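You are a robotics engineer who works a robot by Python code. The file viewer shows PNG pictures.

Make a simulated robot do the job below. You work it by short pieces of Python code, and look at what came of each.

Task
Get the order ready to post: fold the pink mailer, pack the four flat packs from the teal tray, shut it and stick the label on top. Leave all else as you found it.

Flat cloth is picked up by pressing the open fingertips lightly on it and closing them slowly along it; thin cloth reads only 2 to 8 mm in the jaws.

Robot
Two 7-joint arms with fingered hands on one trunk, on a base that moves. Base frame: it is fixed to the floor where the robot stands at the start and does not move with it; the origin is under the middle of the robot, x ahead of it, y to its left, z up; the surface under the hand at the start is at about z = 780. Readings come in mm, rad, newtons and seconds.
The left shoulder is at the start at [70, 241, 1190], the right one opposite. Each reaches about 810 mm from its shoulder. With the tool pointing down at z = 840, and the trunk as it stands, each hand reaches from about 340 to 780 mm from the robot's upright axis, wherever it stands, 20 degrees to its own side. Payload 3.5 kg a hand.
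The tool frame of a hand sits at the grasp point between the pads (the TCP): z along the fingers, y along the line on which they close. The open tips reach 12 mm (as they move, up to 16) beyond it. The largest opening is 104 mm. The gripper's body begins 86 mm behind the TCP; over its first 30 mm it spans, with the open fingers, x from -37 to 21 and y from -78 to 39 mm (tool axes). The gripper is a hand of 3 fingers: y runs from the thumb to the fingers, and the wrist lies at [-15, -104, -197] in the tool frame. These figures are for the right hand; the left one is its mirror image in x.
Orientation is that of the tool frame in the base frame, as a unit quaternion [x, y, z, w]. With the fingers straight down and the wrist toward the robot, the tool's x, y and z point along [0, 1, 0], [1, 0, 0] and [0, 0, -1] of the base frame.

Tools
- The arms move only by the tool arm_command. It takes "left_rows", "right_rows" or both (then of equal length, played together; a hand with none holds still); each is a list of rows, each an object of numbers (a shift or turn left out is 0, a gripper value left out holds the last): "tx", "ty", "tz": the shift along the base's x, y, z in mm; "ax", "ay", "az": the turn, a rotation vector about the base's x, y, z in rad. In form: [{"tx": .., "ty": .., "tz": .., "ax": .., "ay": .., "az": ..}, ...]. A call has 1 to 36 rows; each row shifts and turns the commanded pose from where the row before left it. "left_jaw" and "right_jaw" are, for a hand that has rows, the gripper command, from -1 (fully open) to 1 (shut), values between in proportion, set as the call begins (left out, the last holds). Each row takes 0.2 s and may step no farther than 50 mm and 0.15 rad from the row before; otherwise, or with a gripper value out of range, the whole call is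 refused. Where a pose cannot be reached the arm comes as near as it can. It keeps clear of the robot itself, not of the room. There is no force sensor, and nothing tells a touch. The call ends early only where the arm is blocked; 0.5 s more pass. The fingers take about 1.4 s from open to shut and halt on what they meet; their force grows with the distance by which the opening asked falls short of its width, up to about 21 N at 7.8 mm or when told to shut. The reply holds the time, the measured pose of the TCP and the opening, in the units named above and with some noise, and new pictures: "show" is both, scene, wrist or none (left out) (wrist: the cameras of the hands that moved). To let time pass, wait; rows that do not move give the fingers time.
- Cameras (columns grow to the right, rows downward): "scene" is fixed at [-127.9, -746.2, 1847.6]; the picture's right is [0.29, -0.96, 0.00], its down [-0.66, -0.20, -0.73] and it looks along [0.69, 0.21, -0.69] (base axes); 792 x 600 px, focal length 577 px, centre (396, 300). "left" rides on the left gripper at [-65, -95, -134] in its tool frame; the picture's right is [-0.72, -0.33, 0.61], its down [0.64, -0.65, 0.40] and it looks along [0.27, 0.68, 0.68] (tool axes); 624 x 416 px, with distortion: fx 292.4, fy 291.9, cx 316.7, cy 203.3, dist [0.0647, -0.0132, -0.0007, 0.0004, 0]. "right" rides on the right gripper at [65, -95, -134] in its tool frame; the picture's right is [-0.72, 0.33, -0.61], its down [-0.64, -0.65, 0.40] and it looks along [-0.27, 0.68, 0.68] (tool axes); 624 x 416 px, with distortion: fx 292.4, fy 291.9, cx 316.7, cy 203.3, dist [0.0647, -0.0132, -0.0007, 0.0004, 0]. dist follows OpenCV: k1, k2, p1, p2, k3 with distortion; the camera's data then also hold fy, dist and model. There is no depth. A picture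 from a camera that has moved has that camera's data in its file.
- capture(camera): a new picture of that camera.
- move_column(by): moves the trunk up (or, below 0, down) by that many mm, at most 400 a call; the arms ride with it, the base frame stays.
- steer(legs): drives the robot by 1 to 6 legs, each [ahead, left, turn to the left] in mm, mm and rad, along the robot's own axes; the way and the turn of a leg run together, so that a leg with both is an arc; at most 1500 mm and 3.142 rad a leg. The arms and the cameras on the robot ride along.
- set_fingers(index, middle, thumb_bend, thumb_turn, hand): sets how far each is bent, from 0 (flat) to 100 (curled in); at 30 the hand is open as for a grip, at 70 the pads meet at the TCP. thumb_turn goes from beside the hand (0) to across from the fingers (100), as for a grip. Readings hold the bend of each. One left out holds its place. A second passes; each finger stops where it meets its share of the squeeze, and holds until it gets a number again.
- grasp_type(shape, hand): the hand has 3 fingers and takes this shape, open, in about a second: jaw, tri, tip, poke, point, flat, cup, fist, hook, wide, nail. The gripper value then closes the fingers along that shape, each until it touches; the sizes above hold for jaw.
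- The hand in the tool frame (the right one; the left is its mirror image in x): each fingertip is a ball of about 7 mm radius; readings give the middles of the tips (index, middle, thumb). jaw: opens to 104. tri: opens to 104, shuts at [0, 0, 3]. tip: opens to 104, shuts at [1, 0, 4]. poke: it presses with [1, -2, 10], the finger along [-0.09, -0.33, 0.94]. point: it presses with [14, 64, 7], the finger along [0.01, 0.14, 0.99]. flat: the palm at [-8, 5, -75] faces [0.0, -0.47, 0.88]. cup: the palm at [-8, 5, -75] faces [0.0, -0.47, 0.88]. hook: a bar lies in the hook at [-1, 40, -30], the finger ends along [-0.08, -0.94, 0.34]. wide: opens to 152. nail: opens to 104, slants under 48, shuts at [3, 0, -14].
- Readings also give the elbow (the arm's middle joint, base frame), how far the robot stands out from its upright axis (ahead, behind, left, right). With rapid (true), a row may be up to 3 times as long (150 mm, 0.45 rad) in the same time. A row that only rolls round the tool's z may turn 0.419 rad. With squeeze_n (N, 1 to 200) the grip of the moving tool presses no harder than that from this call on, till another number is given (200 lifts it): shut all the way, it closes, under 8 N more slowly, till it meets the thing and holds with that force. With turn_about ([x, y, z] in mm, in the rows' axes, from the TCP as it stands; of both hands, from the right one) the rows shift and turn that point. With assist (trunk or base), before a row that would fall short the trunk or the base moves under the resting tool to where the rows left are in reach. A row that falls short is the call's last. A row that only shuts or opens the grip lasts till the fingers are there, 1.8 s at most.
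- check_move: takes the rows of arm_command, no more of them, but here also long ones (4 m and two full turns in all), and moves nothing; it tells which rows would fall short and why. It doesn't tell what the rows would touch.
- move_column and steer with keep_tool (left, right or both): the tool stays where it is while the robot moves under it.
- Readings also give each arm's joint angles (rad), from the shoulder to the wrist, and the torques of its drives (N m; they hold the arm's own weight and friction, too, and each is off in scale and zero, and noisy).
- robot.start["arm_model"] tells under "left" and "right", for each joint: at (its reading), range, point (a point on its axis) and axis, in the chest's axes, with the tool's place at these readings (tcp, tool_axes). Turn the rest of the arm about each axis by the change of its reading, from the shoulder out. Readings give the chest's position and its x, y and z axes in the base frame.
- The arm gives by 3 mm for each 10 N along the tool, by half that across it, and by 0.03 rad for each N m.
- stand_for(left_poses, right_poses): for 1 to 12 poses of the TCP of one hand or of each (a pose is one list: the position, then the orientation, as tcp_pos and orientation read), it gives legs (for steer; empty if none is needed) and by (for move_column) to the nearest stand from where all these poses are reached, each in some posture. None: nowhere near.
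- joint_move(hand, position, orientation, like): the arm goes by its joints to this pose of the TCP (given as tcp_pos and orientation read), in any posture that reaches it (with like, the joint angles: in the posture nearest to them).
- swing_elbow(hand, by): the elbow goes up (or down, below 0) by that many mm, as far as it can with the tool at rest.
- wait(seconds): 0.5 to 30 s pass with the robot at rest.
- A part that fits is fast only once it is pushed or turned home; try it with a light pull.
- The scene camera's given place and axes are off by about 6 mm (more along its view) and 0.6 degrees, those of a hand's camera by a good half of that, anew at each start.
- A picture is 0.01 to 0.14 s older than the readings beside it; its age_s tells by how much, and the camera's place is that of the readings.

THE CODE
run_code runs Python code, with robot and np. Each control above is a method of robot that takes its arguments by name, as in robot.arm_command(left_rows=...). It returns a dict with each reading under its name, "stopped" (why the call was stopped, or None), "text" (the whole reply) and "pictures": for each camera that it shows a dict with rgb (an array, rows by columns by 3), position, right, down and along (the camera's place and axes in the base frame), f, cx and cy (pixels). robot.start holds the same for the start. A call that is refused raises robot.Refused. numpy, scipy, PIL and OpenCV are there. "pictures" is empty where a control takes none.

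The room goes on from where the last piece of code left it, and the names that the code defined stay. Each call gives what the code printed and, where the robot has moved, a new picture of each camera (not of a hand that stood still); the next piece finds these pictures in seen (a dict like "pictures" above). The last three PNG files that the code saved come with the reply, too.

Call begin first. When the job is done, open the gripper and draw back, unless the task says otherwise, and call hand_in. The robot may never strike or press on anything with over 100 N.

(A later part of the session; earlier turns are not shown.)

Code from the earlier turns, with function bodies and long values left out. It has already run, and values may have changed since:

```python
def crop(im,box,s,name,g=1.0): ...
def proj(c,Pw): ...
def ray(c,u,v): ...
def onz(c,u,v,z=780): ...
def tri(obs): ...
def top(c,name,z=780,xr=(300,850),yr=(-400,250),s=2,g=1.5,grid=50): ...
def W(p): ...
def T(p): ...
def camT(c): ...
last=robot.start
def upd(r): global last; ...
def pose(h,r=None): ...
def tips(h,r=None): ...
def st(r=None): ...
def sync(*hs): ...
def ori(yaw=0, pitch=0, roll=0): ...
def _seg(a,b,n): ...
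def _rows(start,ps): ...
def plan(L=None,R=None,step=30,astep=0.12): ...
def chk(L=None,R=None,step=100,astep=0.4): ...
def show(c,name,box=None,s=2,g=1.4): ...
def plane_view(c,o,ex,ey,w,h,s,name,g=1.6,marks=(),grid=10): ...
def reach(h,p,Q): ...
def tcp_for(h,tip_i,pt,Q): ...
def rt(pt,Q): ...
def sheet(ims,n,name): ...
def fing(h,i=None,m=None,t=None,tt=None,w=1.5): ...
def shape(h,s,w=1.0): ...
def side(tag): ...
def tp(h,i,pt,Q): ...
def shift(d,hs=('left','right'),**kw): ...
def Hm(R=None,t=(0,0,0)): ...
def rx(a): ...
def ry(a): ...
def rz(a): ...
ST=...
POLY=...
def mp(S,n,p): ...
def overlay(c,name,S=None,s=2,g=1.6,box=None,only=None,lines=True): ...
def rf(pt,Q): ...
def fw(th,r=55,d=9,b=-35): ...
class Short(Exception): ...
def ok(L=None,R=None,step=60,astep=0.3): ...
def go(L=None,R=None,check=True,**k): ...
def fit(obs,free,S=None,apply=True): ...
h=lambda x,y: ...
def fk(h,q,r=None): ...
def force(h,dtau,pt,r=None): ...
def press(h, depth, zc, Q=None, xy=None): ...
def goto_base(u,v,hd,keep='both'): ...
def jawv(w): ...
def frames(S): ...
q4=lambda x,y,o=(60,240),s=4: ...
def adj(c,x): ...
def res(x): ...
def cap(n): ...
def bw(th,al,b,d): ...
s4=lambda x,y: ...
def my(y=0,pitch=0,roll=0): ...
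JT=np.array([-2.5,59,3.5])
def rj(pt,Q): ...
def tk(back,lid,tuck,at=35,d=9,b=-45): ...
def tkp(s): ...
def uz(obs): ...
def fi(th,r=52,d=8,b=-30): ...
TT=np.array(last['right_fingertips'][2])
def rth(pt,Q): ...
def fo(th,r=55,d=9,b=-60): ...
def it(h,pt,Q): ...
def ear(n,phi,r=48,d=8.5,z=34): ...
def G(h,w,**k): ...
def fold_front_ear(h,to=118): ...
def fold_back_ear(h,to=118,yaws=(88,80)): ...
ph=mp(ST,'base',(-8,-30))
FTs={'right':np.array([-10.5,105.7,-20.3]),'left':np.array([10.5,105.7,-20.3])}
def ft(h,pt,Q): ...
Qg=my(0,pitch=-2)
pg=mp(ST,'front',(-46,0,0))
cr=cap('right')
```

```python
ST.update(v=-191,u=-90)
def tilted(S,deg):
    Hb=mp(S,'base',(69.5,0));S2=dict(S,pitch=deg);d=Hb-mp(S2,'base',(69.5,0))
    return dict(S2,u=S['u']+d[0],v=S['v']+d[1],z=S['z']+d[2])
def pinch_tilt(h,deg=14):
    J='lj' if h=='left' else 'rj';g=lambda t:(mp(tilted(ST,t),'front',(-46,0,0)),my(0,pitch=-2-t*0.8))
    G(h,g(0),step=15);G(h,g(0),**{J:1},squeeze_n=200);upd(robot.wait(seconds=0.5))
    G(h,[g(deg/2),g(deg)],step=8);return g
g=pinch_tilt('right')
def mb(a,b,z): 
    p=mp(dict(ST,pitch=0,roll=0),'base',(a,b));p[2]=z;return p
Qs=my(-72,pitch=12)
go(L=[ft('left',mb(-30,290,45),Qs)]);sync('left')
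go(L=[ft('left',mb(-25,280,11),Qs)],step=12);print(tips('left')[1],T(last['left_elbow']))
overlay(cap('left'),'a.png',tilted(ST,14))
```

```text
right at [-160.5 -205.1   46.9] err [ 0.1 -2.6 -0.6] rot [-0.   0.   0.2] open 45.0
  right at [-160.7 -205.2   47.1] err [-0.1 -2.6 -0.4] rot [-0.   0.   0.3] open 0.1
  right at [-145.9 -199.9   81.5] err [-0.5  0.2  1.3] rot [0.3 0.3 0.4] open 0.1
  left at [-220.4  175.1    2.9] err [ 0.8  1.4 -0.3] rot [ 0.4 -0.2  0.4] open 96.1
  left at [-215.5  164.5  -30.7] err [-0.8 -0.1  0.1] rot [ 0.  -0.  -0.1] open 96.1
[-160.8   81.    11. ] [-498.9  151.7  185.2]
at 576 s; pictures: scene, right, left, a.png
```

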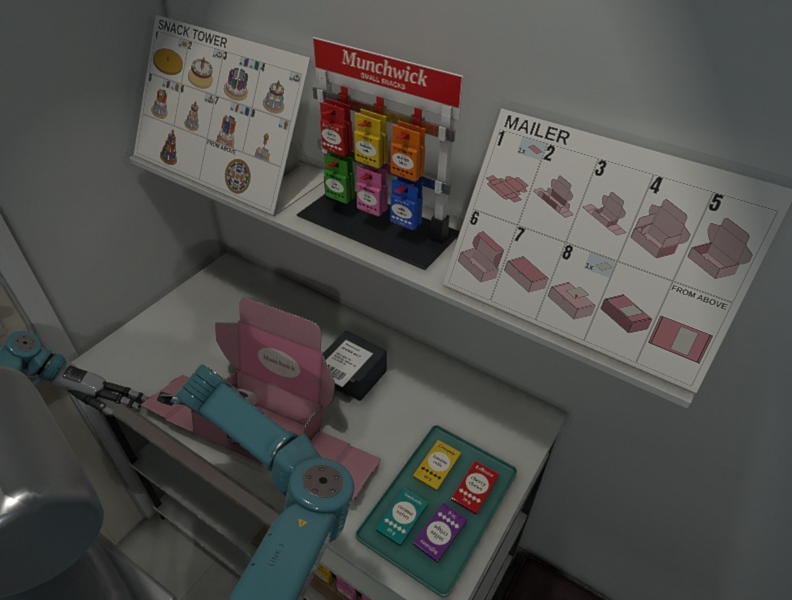

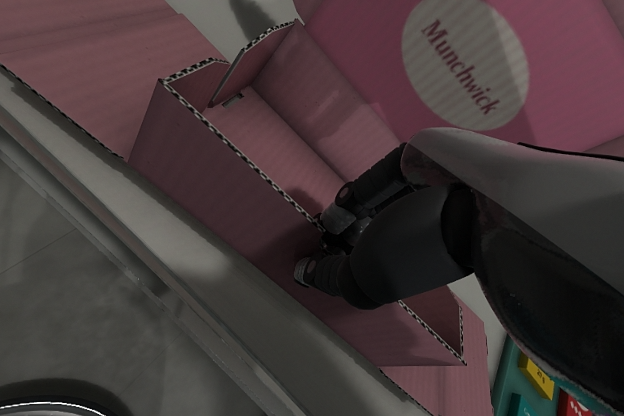

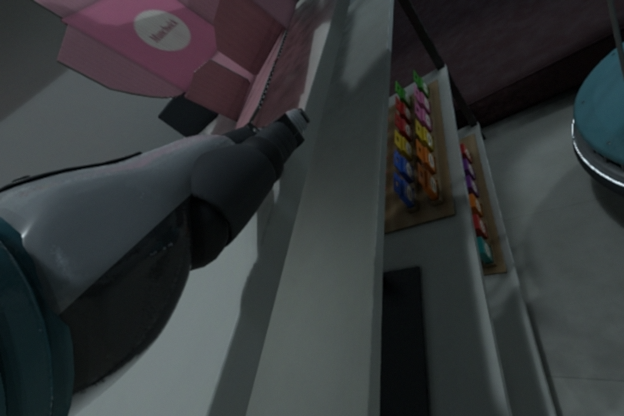

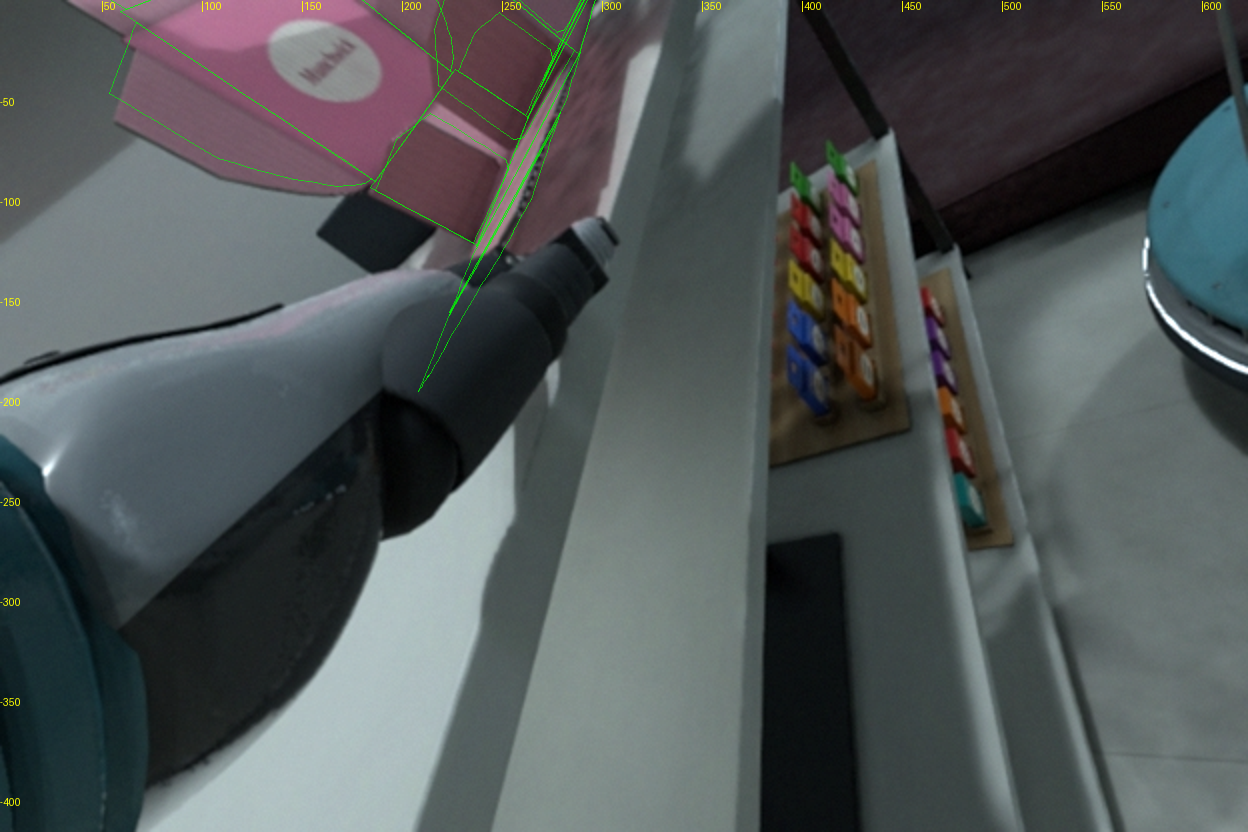

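```python
go(R=g(18),step=8)
go(L=[ft('left',mb(-25,275,9.5),Qs),ft('left',mb(-18,238,9.5),Qs)],step=10)
go(R=[g(9),g(1)],step=8)
go(R=(None,None),rj=jawv(45));upd(robot.wait(seconds=0.5))
shift([0,0,72],hs=['right'],step=15)
ph=mp(ST,'base',(-3,-35));go(R=([ph[0],ph[1],115],my(65)),rj=jawv(70))
overlay(cap('right'),'a.png',g=2);overlay(cap('left'),'b.png')
```

```text
right at [-141.4 -198.6   89.5] err [-1.7  0.5  0.7] rot [0.5 0.1 0.4] open 0.1
  left at [-204.1  125.2  -32.1] err [-3.1  0.9  0.2] rot [-0.1 -0.1 -0. ] open 96.1
  right at [-161.8 -203.    50.6] err [-2.  -0.6  0.7] rot [ 0.1 -0.1  0.2] open 0.1
  right at [-162.3 -202.6   51. ] err [-2.5 -0.2  1.1] rot [0.3 0.  0.4] open 44.6
  right at [-160.5 -201.4  123.1] err [-0.7  1.   1.2] rot [0.3 0.  0.4] open 45.1
  right at [ -88.3 -225.5  116.7] err [-1.   0.5  1.7] rot [ 0.1 -0.   0.5] open 68.5
at 586 s; pictures: scene, right, left, a.png, b.png
```

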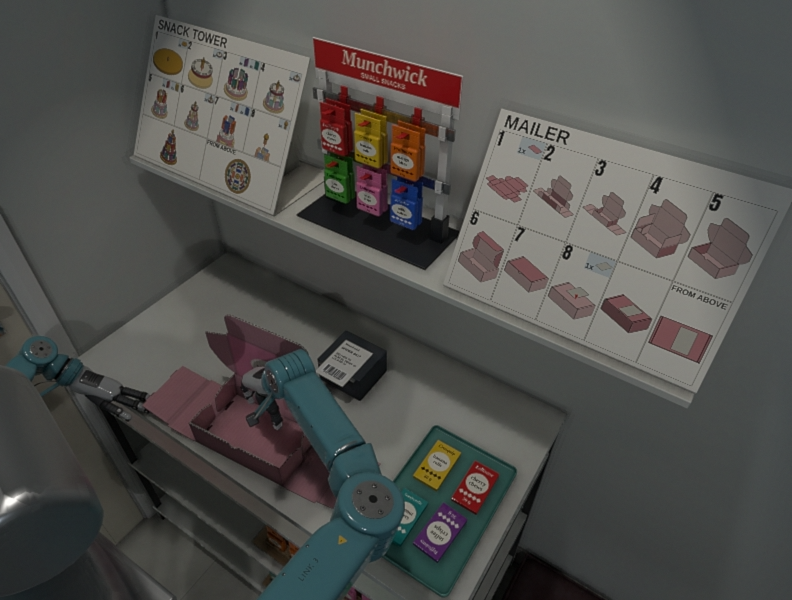

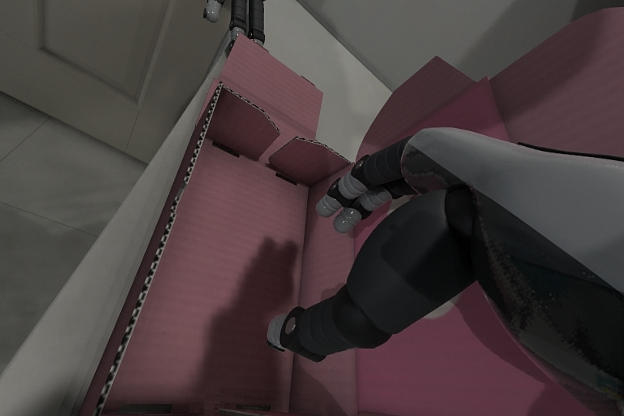

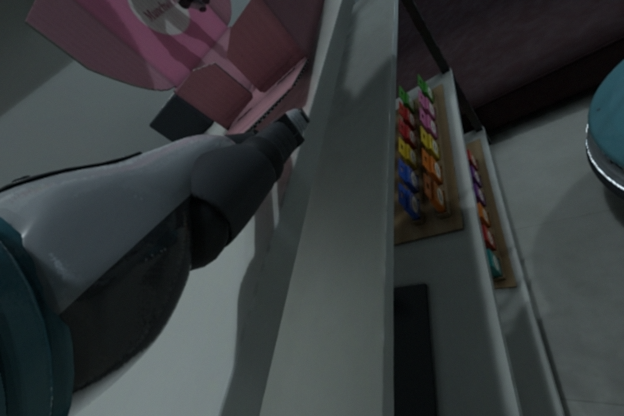

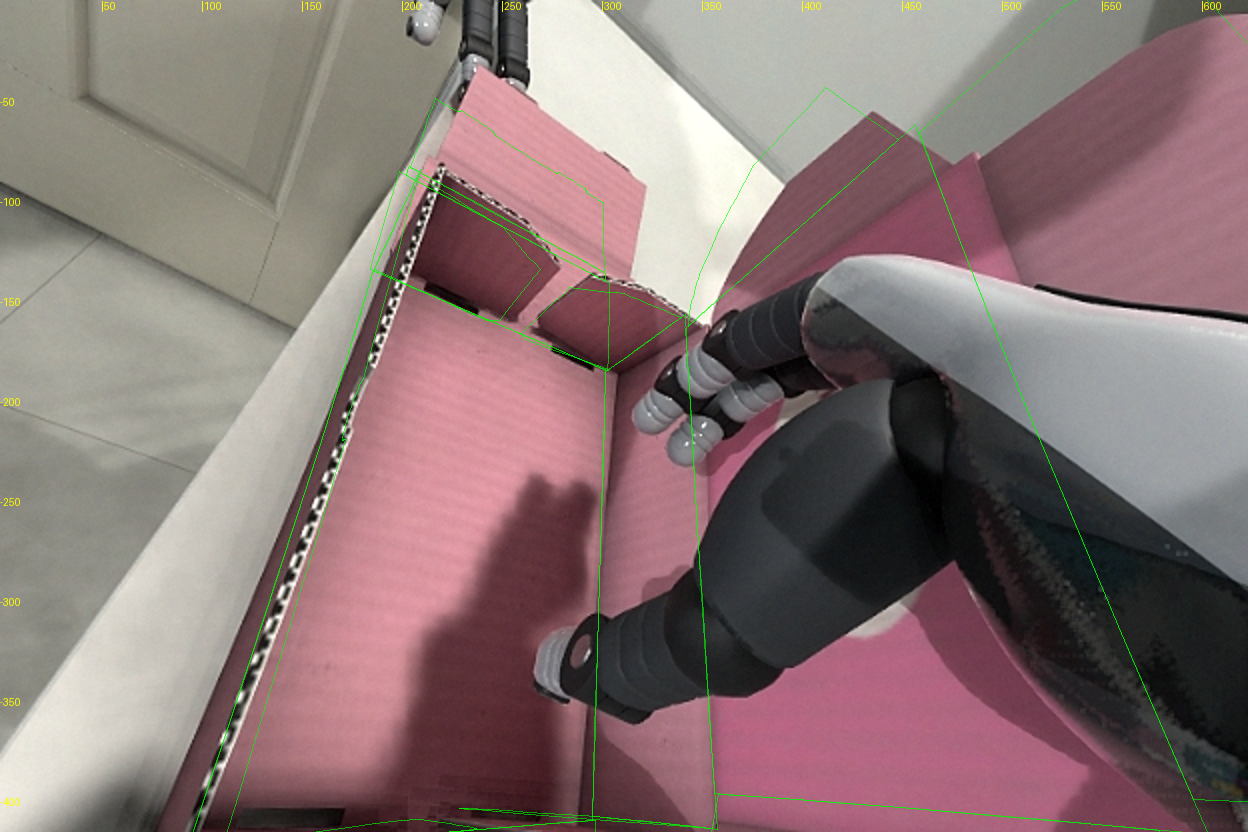

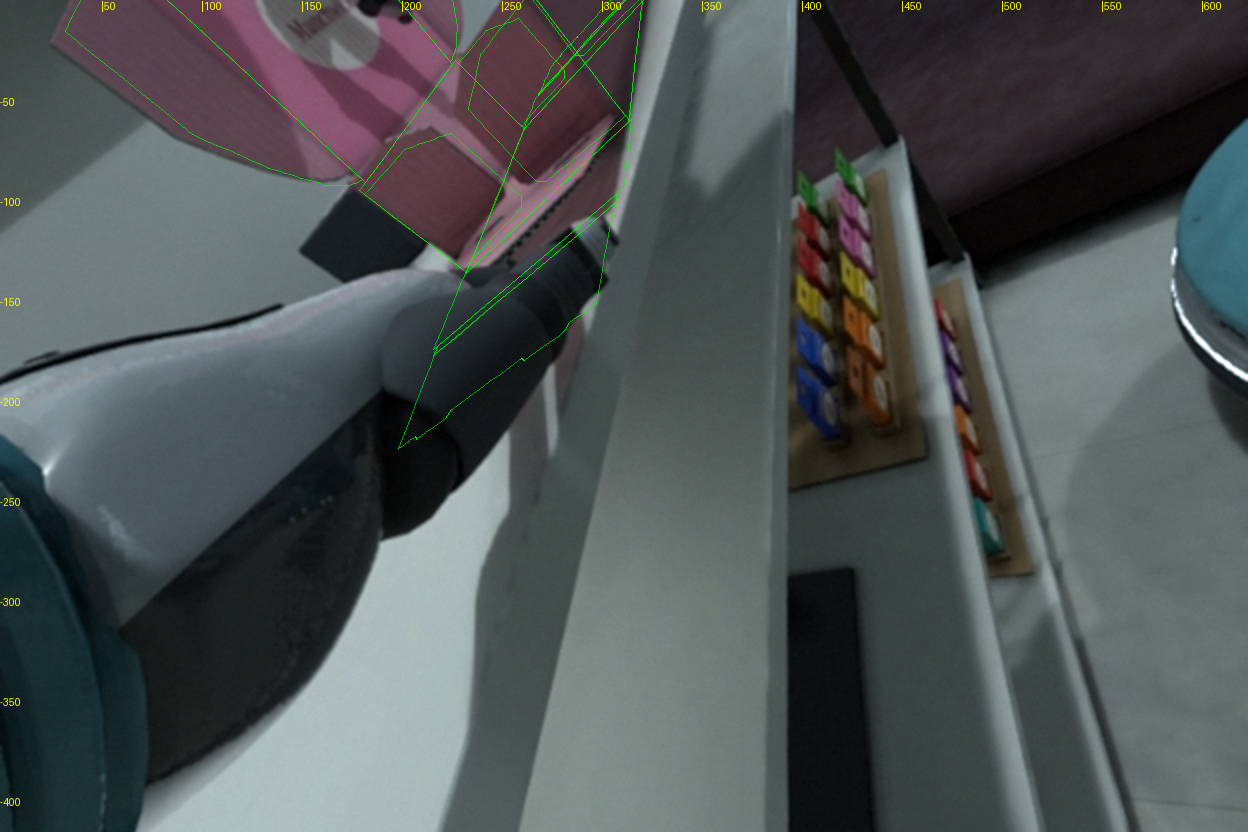

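```python
st()
print(ST)
import inspect
cs=cap('scene'); cl=cap('left'); cr=cap('right')
overlay(cs,'s.png',ST,s=2)
overlay(cl,'l.png',ST,s=2)
overlay(cr,'r.png',ST,s=2)
```

```text
t 585.5 stopped None robot [-613.4 -329. ] -15.6 chest [-551.3 -330.   371.8]
left [-204.2  125.1  -32.3] y [0.45, -0.87, 0.21] z [0.09, -0.18, -0.98] flat open 0.1 elb [-504.   140.5  170.9] q [0.17, 0.84, 0.22, 1.27, 1.67, -1.46, -1.54]
   tips [[-173.4, 40.0, 10.5], [-149.2, 41.2, 8.0], [-218.7, 66.3, 25.2]] bend [0.0, 0.0, 70.0, 0.0]
right [ -88.3 -225.5  116.7] y [0.26, 0.96, 0.0] z [-0.0, 0.0, -1.0] jaw open 68.5 elb [-238.  -574.3  307.1] q [1.52, 0.11, -1.42, 1.31, 1.42, -0.98, -0.16]
   tips [[-83.6, -183.2, 113.3], [-66.4, -187.5, 113.1], [-99.7, -266.7, 113.2]] bend [43.0, 44.0, 44.0, 99.0]
{'u': -90, 'v': -191, 'yaw': 9.3, 'z': 1.5, 'front': 87.5, 'back': 88.5, 'lid': 7, 'tuck': 0, 'efl': 94, 'efr': 93, 'ebl': 95, 'ebr': 95, 'fl': 0, 'fr': 32, 'sl': 0, 'sr': 0, 'pl': 0, 'pr': 0, 'il': 0, 'ir': 0, 'pitch': 0, 'roll': 0}
at 586 s; pictures: s.png, l.png, r.png
```

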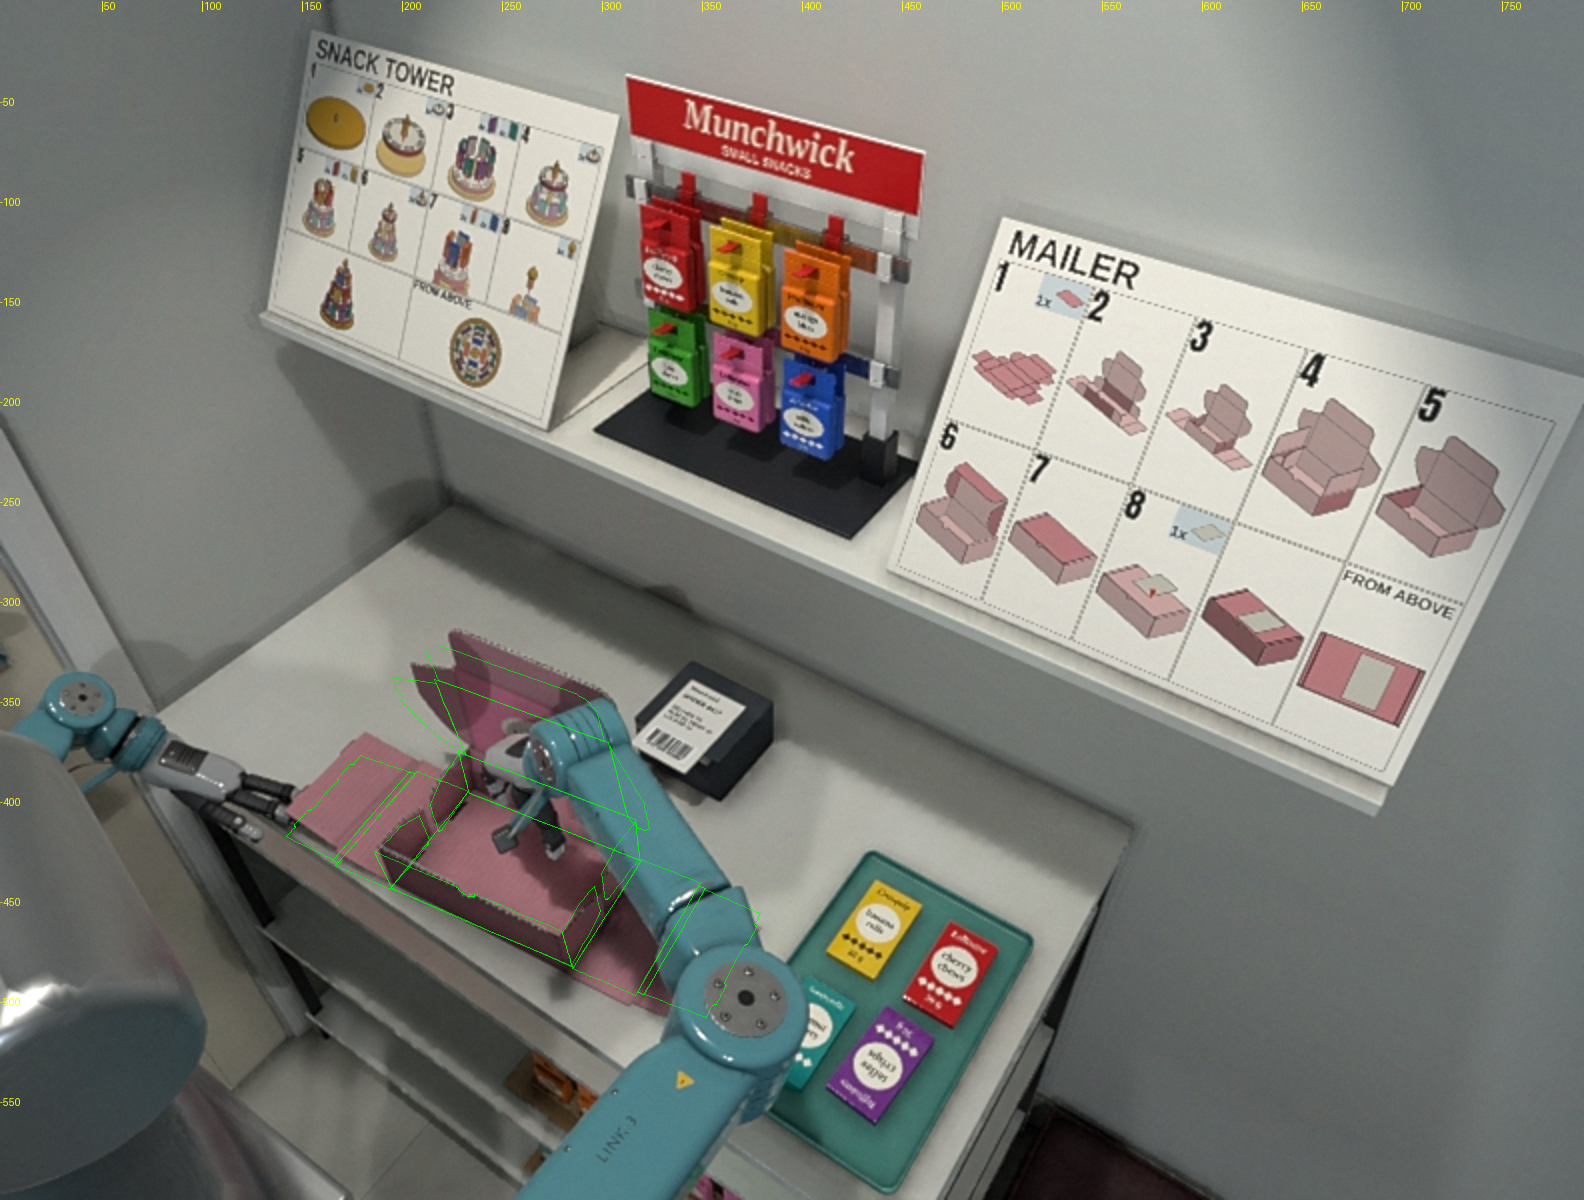

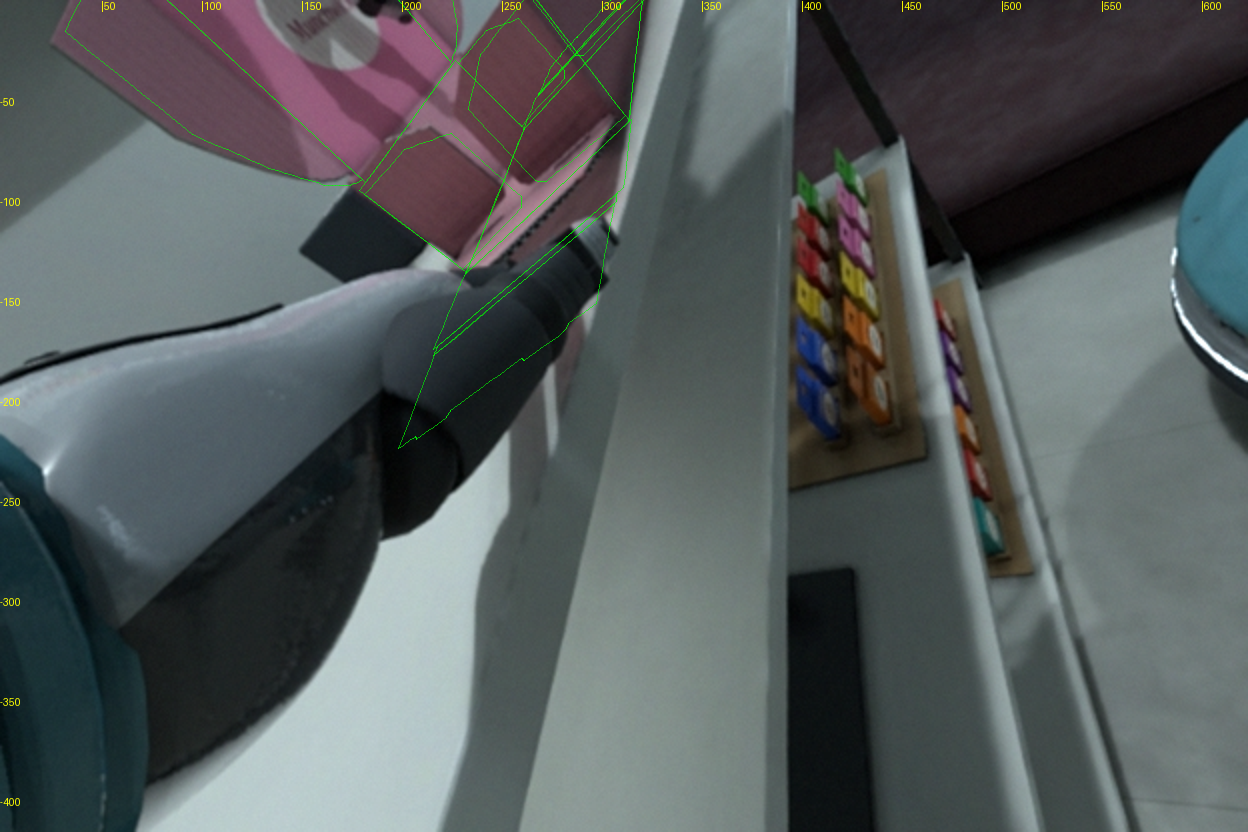

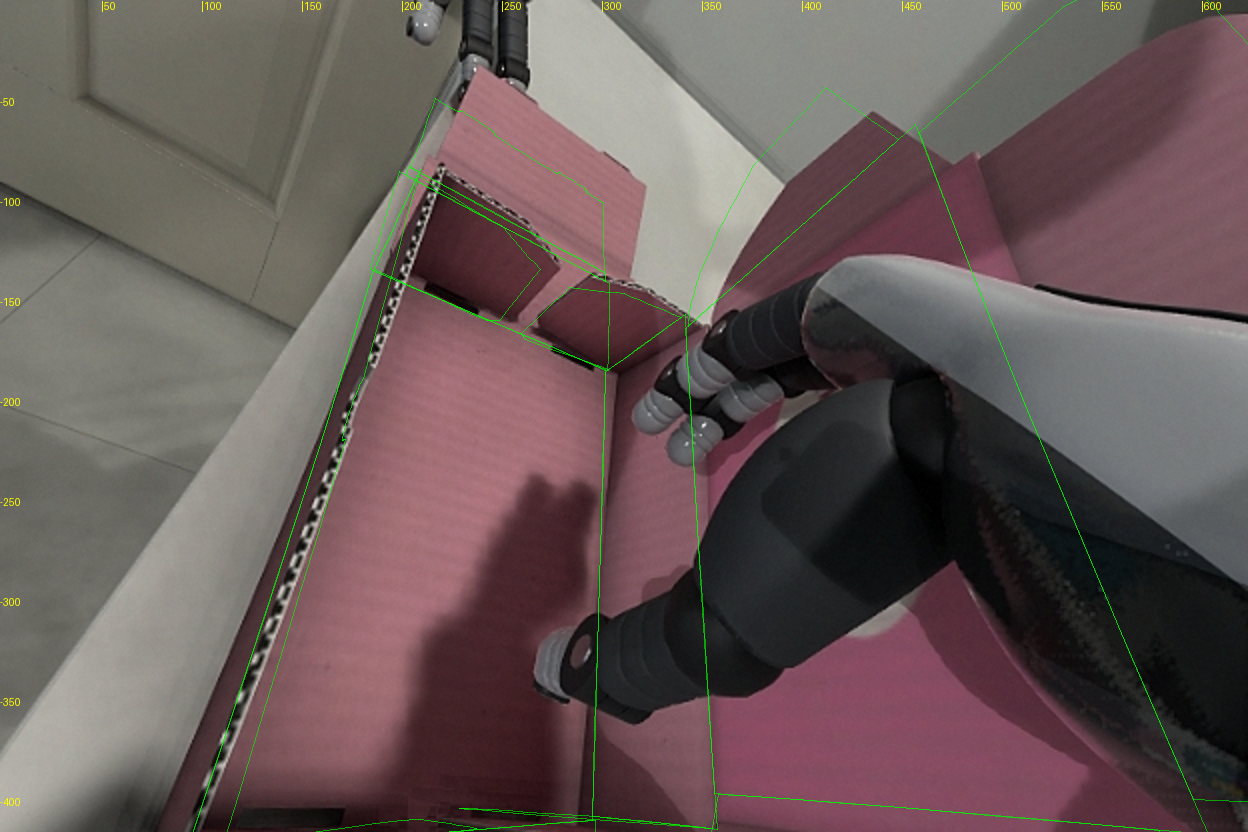

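```python
print(POLY); print(FTs, JT, TT)
press('right',7,13)
cs=cap('scene'); cl=cap('left'); cr=cap('right')
overlay(cs,'s.png',ST,s=4,box=(120,300,420,540))
overlay(cl,'l.png',ST,s=2)
overlay(cr,'r.png',ST,s=2)
```

```text
{'base': [(-69.5, -113), (69.5, -113), (69.5, 113), (-69.5, 113)], 'front': [(0, -111.5), (0, 111.5), (-71.5, 111.5), (-71.5, 11), (-64, 8), (-60.5, 0), (-64, -8), (-71.5, -11), (-71.5, -111.5)], 'back': [(0, -111.5), (71, -111.5), (71, 111.5), (0, 111.5)], 'lid': [(0, -102), (135, -102), (135, 102), (0, 102)], 'tuck': [(0, -97), (45, -97), (59, -91), (65, -77), (65, 77), (59, 91), (45, 97), (0, 97)], 'efl': [(-3, 0), (-3, 58), (-7, 63), (-54, 63), (-66, 38), (-68, 0)], 'ebl': [(3, 0), (3, 58), (7, 63), (54, 63), (66, 38), (68, 0)], 'fl': [(2, 0), (5, 12), (14, 27), (35, 46), (61, 62), (107, 62), (128, 0)], 'sl': [(-71, 0), (71, 0), (71, 72), (-71, 72)], 'pl': [(-67, 0), (67, 0), (67, 7.5), (-67, 7.5)], 'il': [(-66, 0), (66, 0), (63, 67), (49, 67), (47, 70), (25, 70), (23, 67), (-23, 67), (-25, 70), (-47, 70), (-49, 67), (-63, 67)], 'efr': [(-3, 0), (-3, -58), (-7, -63), (-54, -63), (-66, -38), (-68, 0)], 'ebr': [(3, 0), (3, -58), (7, -63), (54, -63), (66, -38), (68, 0)], 'fr': [(2, 0), (5, -12), (14, -27), (35, -46), (61, -62), (107, -62), (128, 0)], 'sr': [(-71, 0), (71, 0), (71, -72), (-71, -72)], 'pr': [(-67, 0), (67, 0), (67, -7.5), (-67, -7.5)], 'ir': [(-66, 0), (66, 0), (63, -67), (49, -67), (47, -70), (25, -70), (23, -67), (-23, -67), (-25, -70), (-47, -70), (-49, -67), (-63, -67)]}
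{'right': array([-10.5, 105.7, -20.3]), 'left': array([ 10.5, 105.7, -20.3])} [-2.5 59.   3.5] [ -0.3 -59.4   1.8]
 press right [ -85.3 -225.5   14.8] give [1.5 1.3 8.8] F [  2.    1.6 -15.3] [43.0, 45.0, 43.0, 99.0]
at 588 s; pictures: scene, right, s.png, l.png, r.png
```

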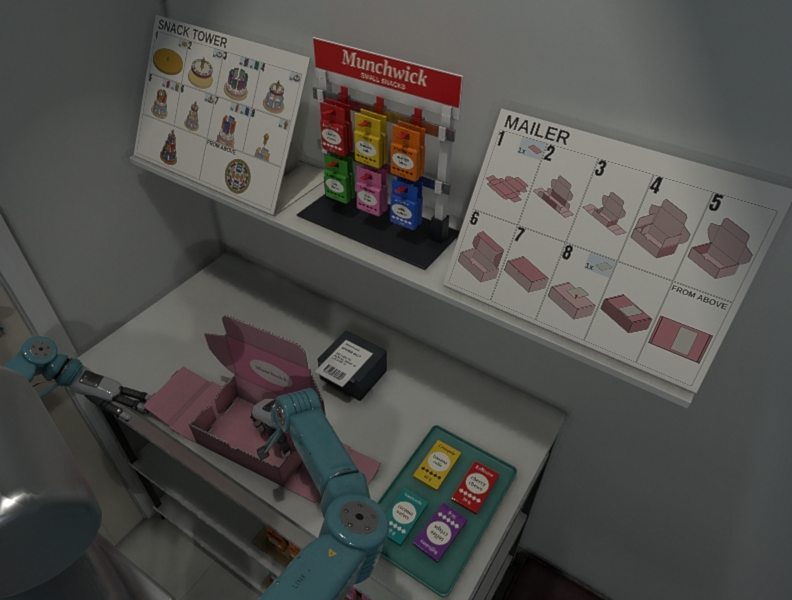

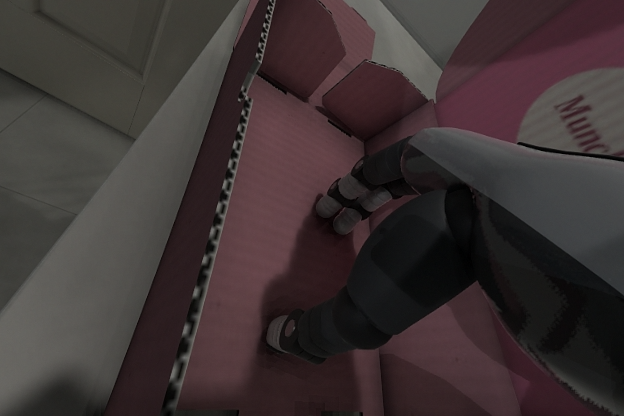

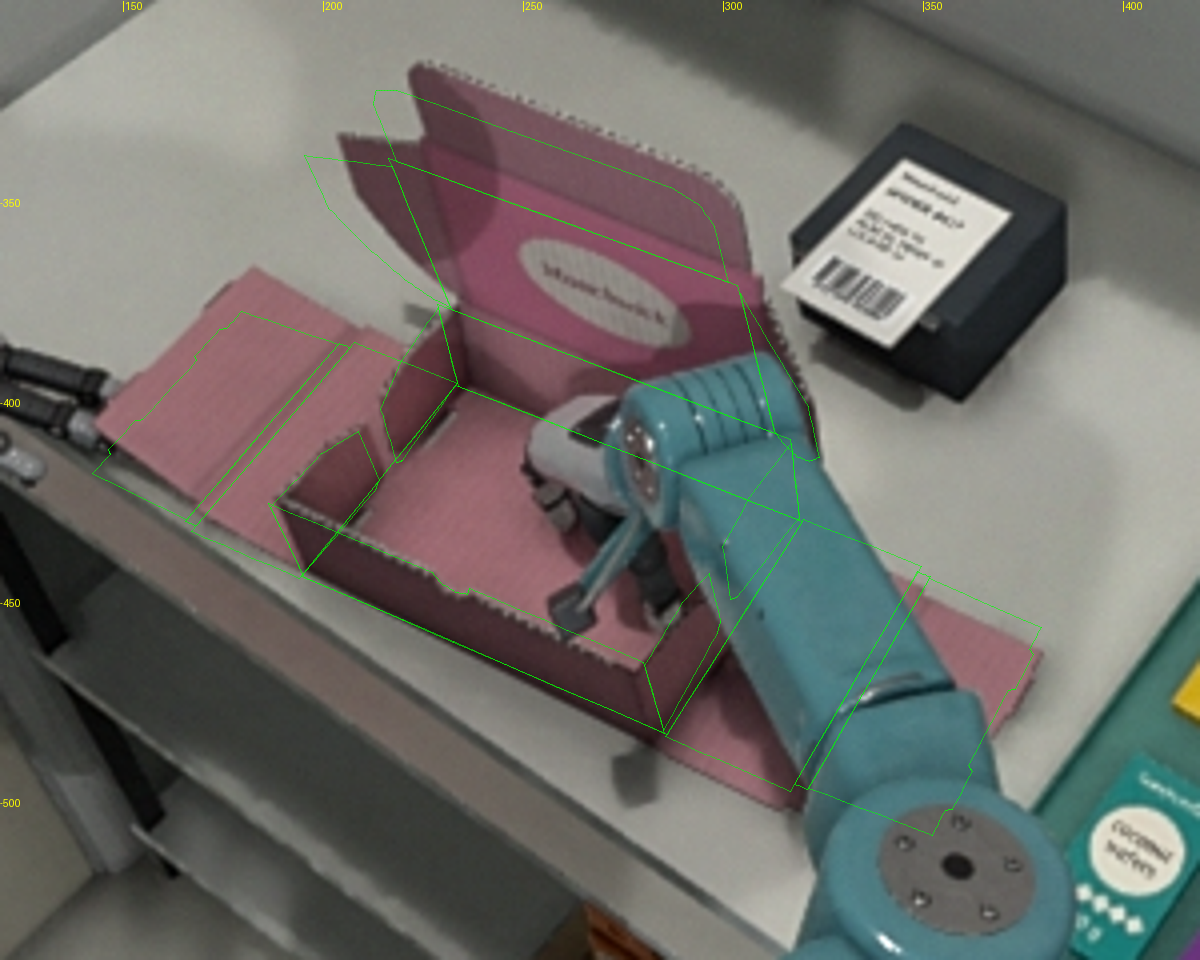

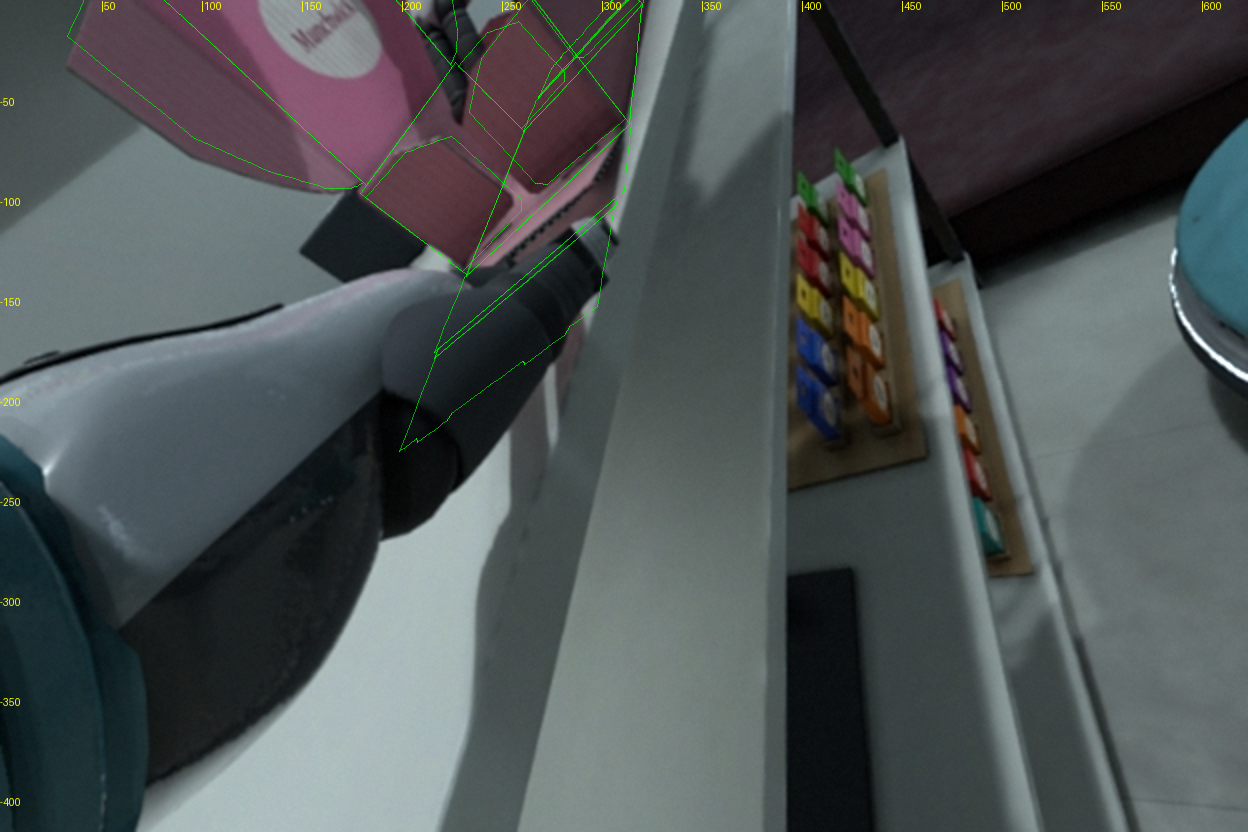

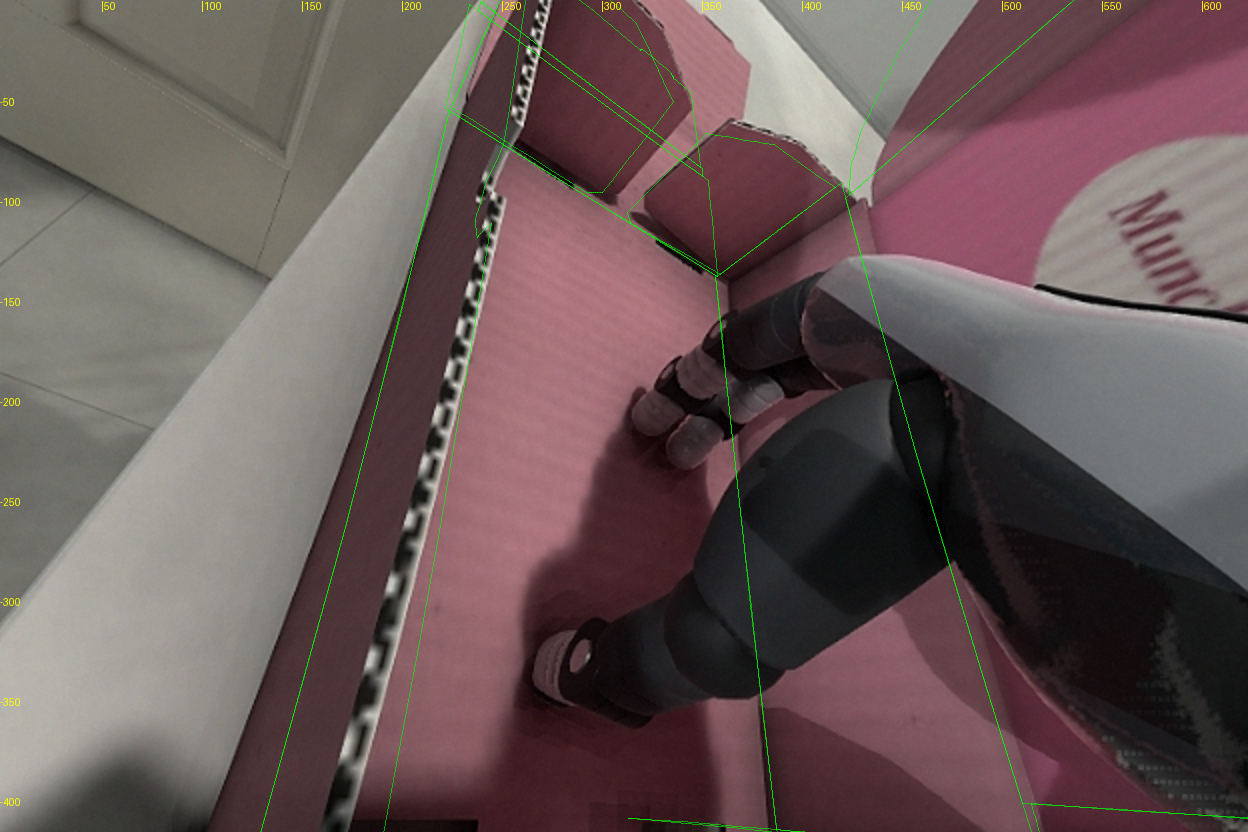

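```python
o=(120,300)
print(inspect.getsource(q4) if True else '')
obs=[(cs,'front',(-71.5,111.5),q4(277,497,o,4)),(cs,'front',(-71.5,-111.5),q4(640,668,o,4)),(cs,'lid',(135,102),q4(422,140,o,4)),(cs,'lid',(135,-102),q4(760,275,o,4)),
(cs,'il',(63,67),q4(254,266,o,4)),(cs,'il',(-63,67),q4(97,425,o,4)),(cs,'ir',(63,-67),q4(1043,653,o,4)),(cs,'sr',(-71,-72),q4(785,808,o,4)),(cs,'sl',(71,72),q4(367,325,o,4)),
(cr,'back',(71,111.5),h(866,199)),(cr,'il',(63,67),h(751,65)),(cr,'front',(-71.5,-11),h(500,198)),(cr,'front',(-71.5,11),h(517,122)),(cr,'base',(68,111.5,1.5),h(729,283)),
(cl,'fl',(107,62),h(68,66)),(cl,'back',(71,111.5),h(360,193))]
fit(obs,['u','v','yaw','front','back','lid','sl','il'])
overlay(cs,'s.png',ST,s=4,box=(120,300,420,540))
overlay(cr,'r.png',ST,s=2)
F=frames(ST)
for t in tips('left'): print(np.linalg.inv(F['base'])@np.r_[t,1], np.linalg.inv(F['il'])@np.r_[t,1])
for t in tips('right'): print(np.linalg.inv(F['base'])@np.r_[t,1])
```

```text
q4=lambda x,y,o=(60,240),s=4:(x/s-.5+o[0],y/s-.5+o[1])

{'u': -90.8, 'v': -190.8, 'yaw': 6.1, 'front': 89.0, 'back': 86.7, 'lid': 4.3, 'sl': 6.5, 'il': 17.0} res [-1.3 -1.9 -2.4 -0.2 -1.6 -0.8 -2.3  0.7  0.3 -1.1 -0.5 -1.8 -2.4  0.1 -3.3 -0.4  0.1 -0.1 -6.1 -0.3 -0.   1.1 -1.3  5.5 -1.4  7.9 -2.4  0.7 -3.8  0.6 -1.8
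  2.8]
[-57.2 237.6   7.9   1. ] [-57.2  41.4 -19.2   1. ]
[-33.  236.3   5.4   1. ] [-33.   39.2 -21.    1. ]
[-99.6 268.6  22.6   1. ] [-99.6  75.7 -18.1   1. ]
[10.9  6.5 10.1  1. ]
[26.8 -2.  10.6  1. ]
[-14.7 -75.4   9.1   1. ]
at 588 s; pictures: s.png, r.png
```

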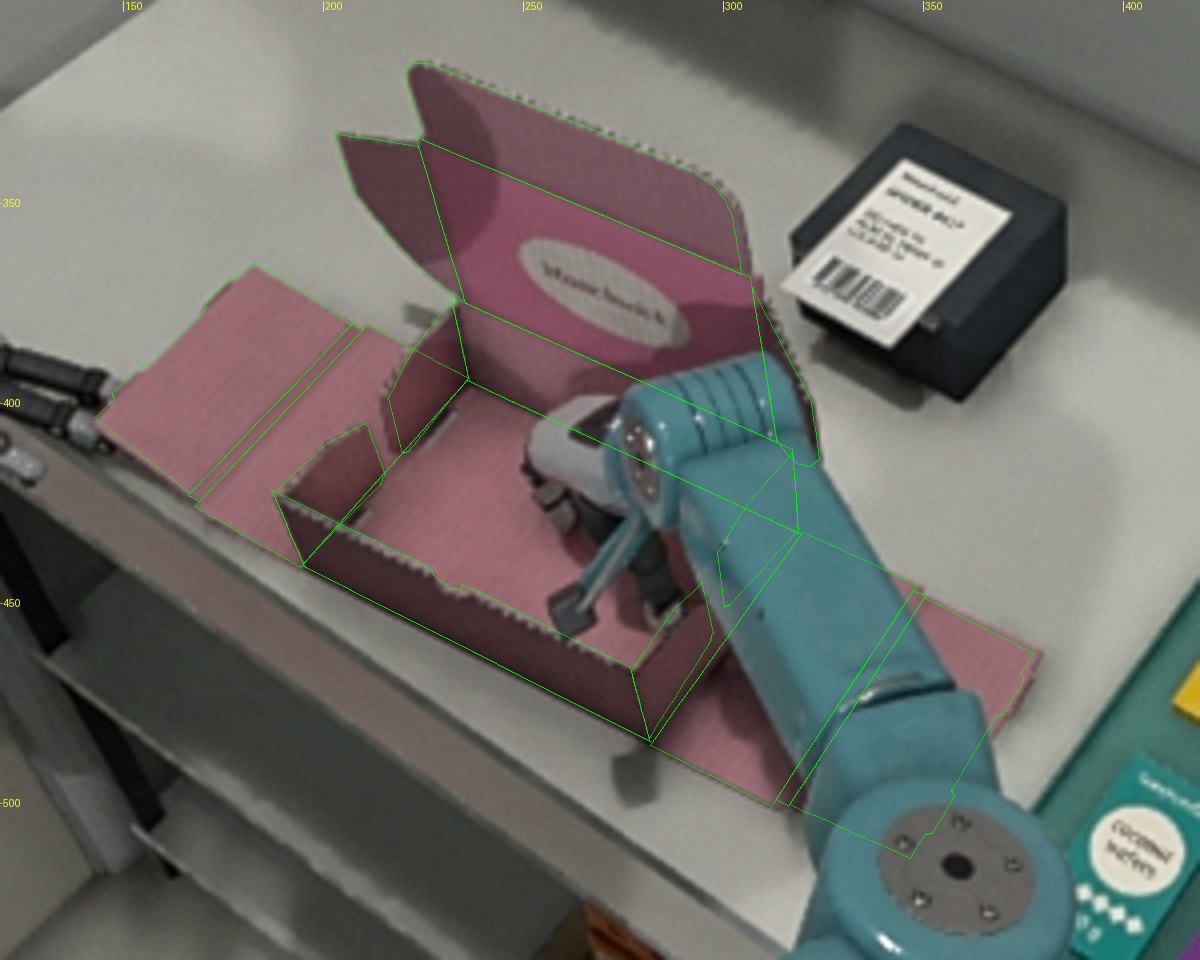

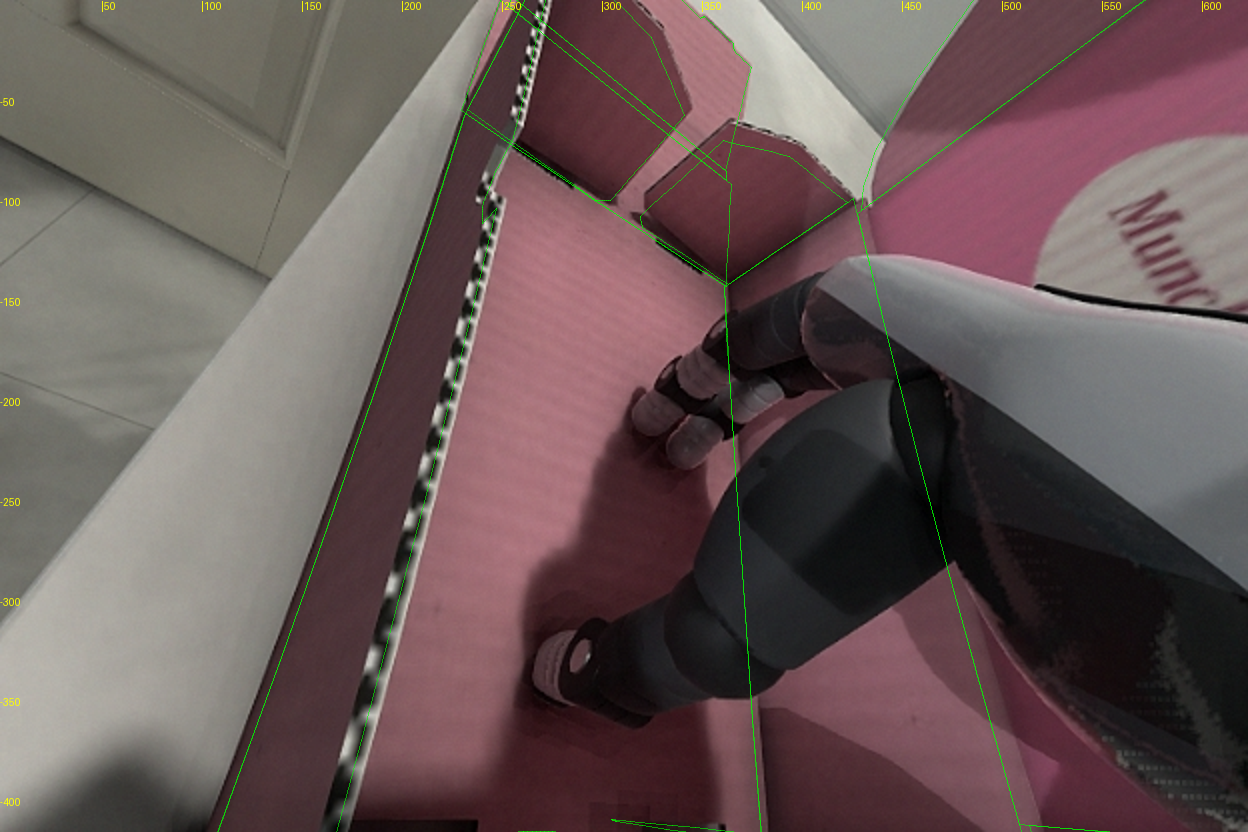

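```python
def side_pt(sg,th,ph,a,r=42,d=9):
    # point off the outer face of the inner panel; th outer angle, ph total roll angle
    t=np.radians(th);p1=np.radians(th+min(ph*0.6,95));p=np.radians(th+ph)
    b=113+72*np.cos(t)+7.5*np.cos(p1)+r*np.cos(p)+d*np.sin(p)
    z=1.5+72*np.sin(t)+7.5*np.sin(p1)+r*np.sin(p)-d*np.cos(p)
    return mb(a,sg*b,z)
wp=[]
for th,ph,a,y,pt in [(15,22,-32,-69,12),(25,24,-30,-69,12),(35,24,-25,-70,11),(45,24,-17,-72,10),(55,24,-8,-74,8),(65,24,0,-76,6),(75,24,6,-78,5)]:
    w=ft('left',side_pt(1,th,ph,a),my(y,pitch=pt));wp.append(w);print(th,side_pt(1,th,ph,a),reach('left',*w))
go(L=wp,step=15)
print(T(last['left_elbow']))
cs=cap('scene'); cl=cap('left'); cr=cap('right')
S=dict(ST,sl=75,pl=14,il=10)
overlay(cs,'s.png',S,s=4,box=(120,300,420,540))
overlay(cl,'l.png',S,s=2)
```

```text
15 [-146.9   32.6   41.8] (482, array([-253.,  250.,  171.]))
25 [-143.8   23.2   62.5] (469, array([-250. ,  240.5,  191.7]))
35 [-137.6   11.6   79.9] (460, array([-238.9,  228.7,  213.3]))
45 [-128.    -2.5   94.9] (457, array([-220.8,  215.9,  232.5]))
55 [-117.2  -18.8  107. ] (454, array([-200.4,  198. ,  252.8]))
65 [-107.2  -37.1  116. ] (452, array([-181. ,  177.6,  269.8]))
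75 [-99.1 -56.9 121.4] (452, array([-164.5,  157.7,  279.2]))
  left at [-142.7   38.7   91.7] err [-1.5  0.4 -0.3] rot [-0.   0.3  0. ] open 0.1
[-432.2  145.4  204.6]
at 592 s; pictures: scene, left, s.png, l.png
```

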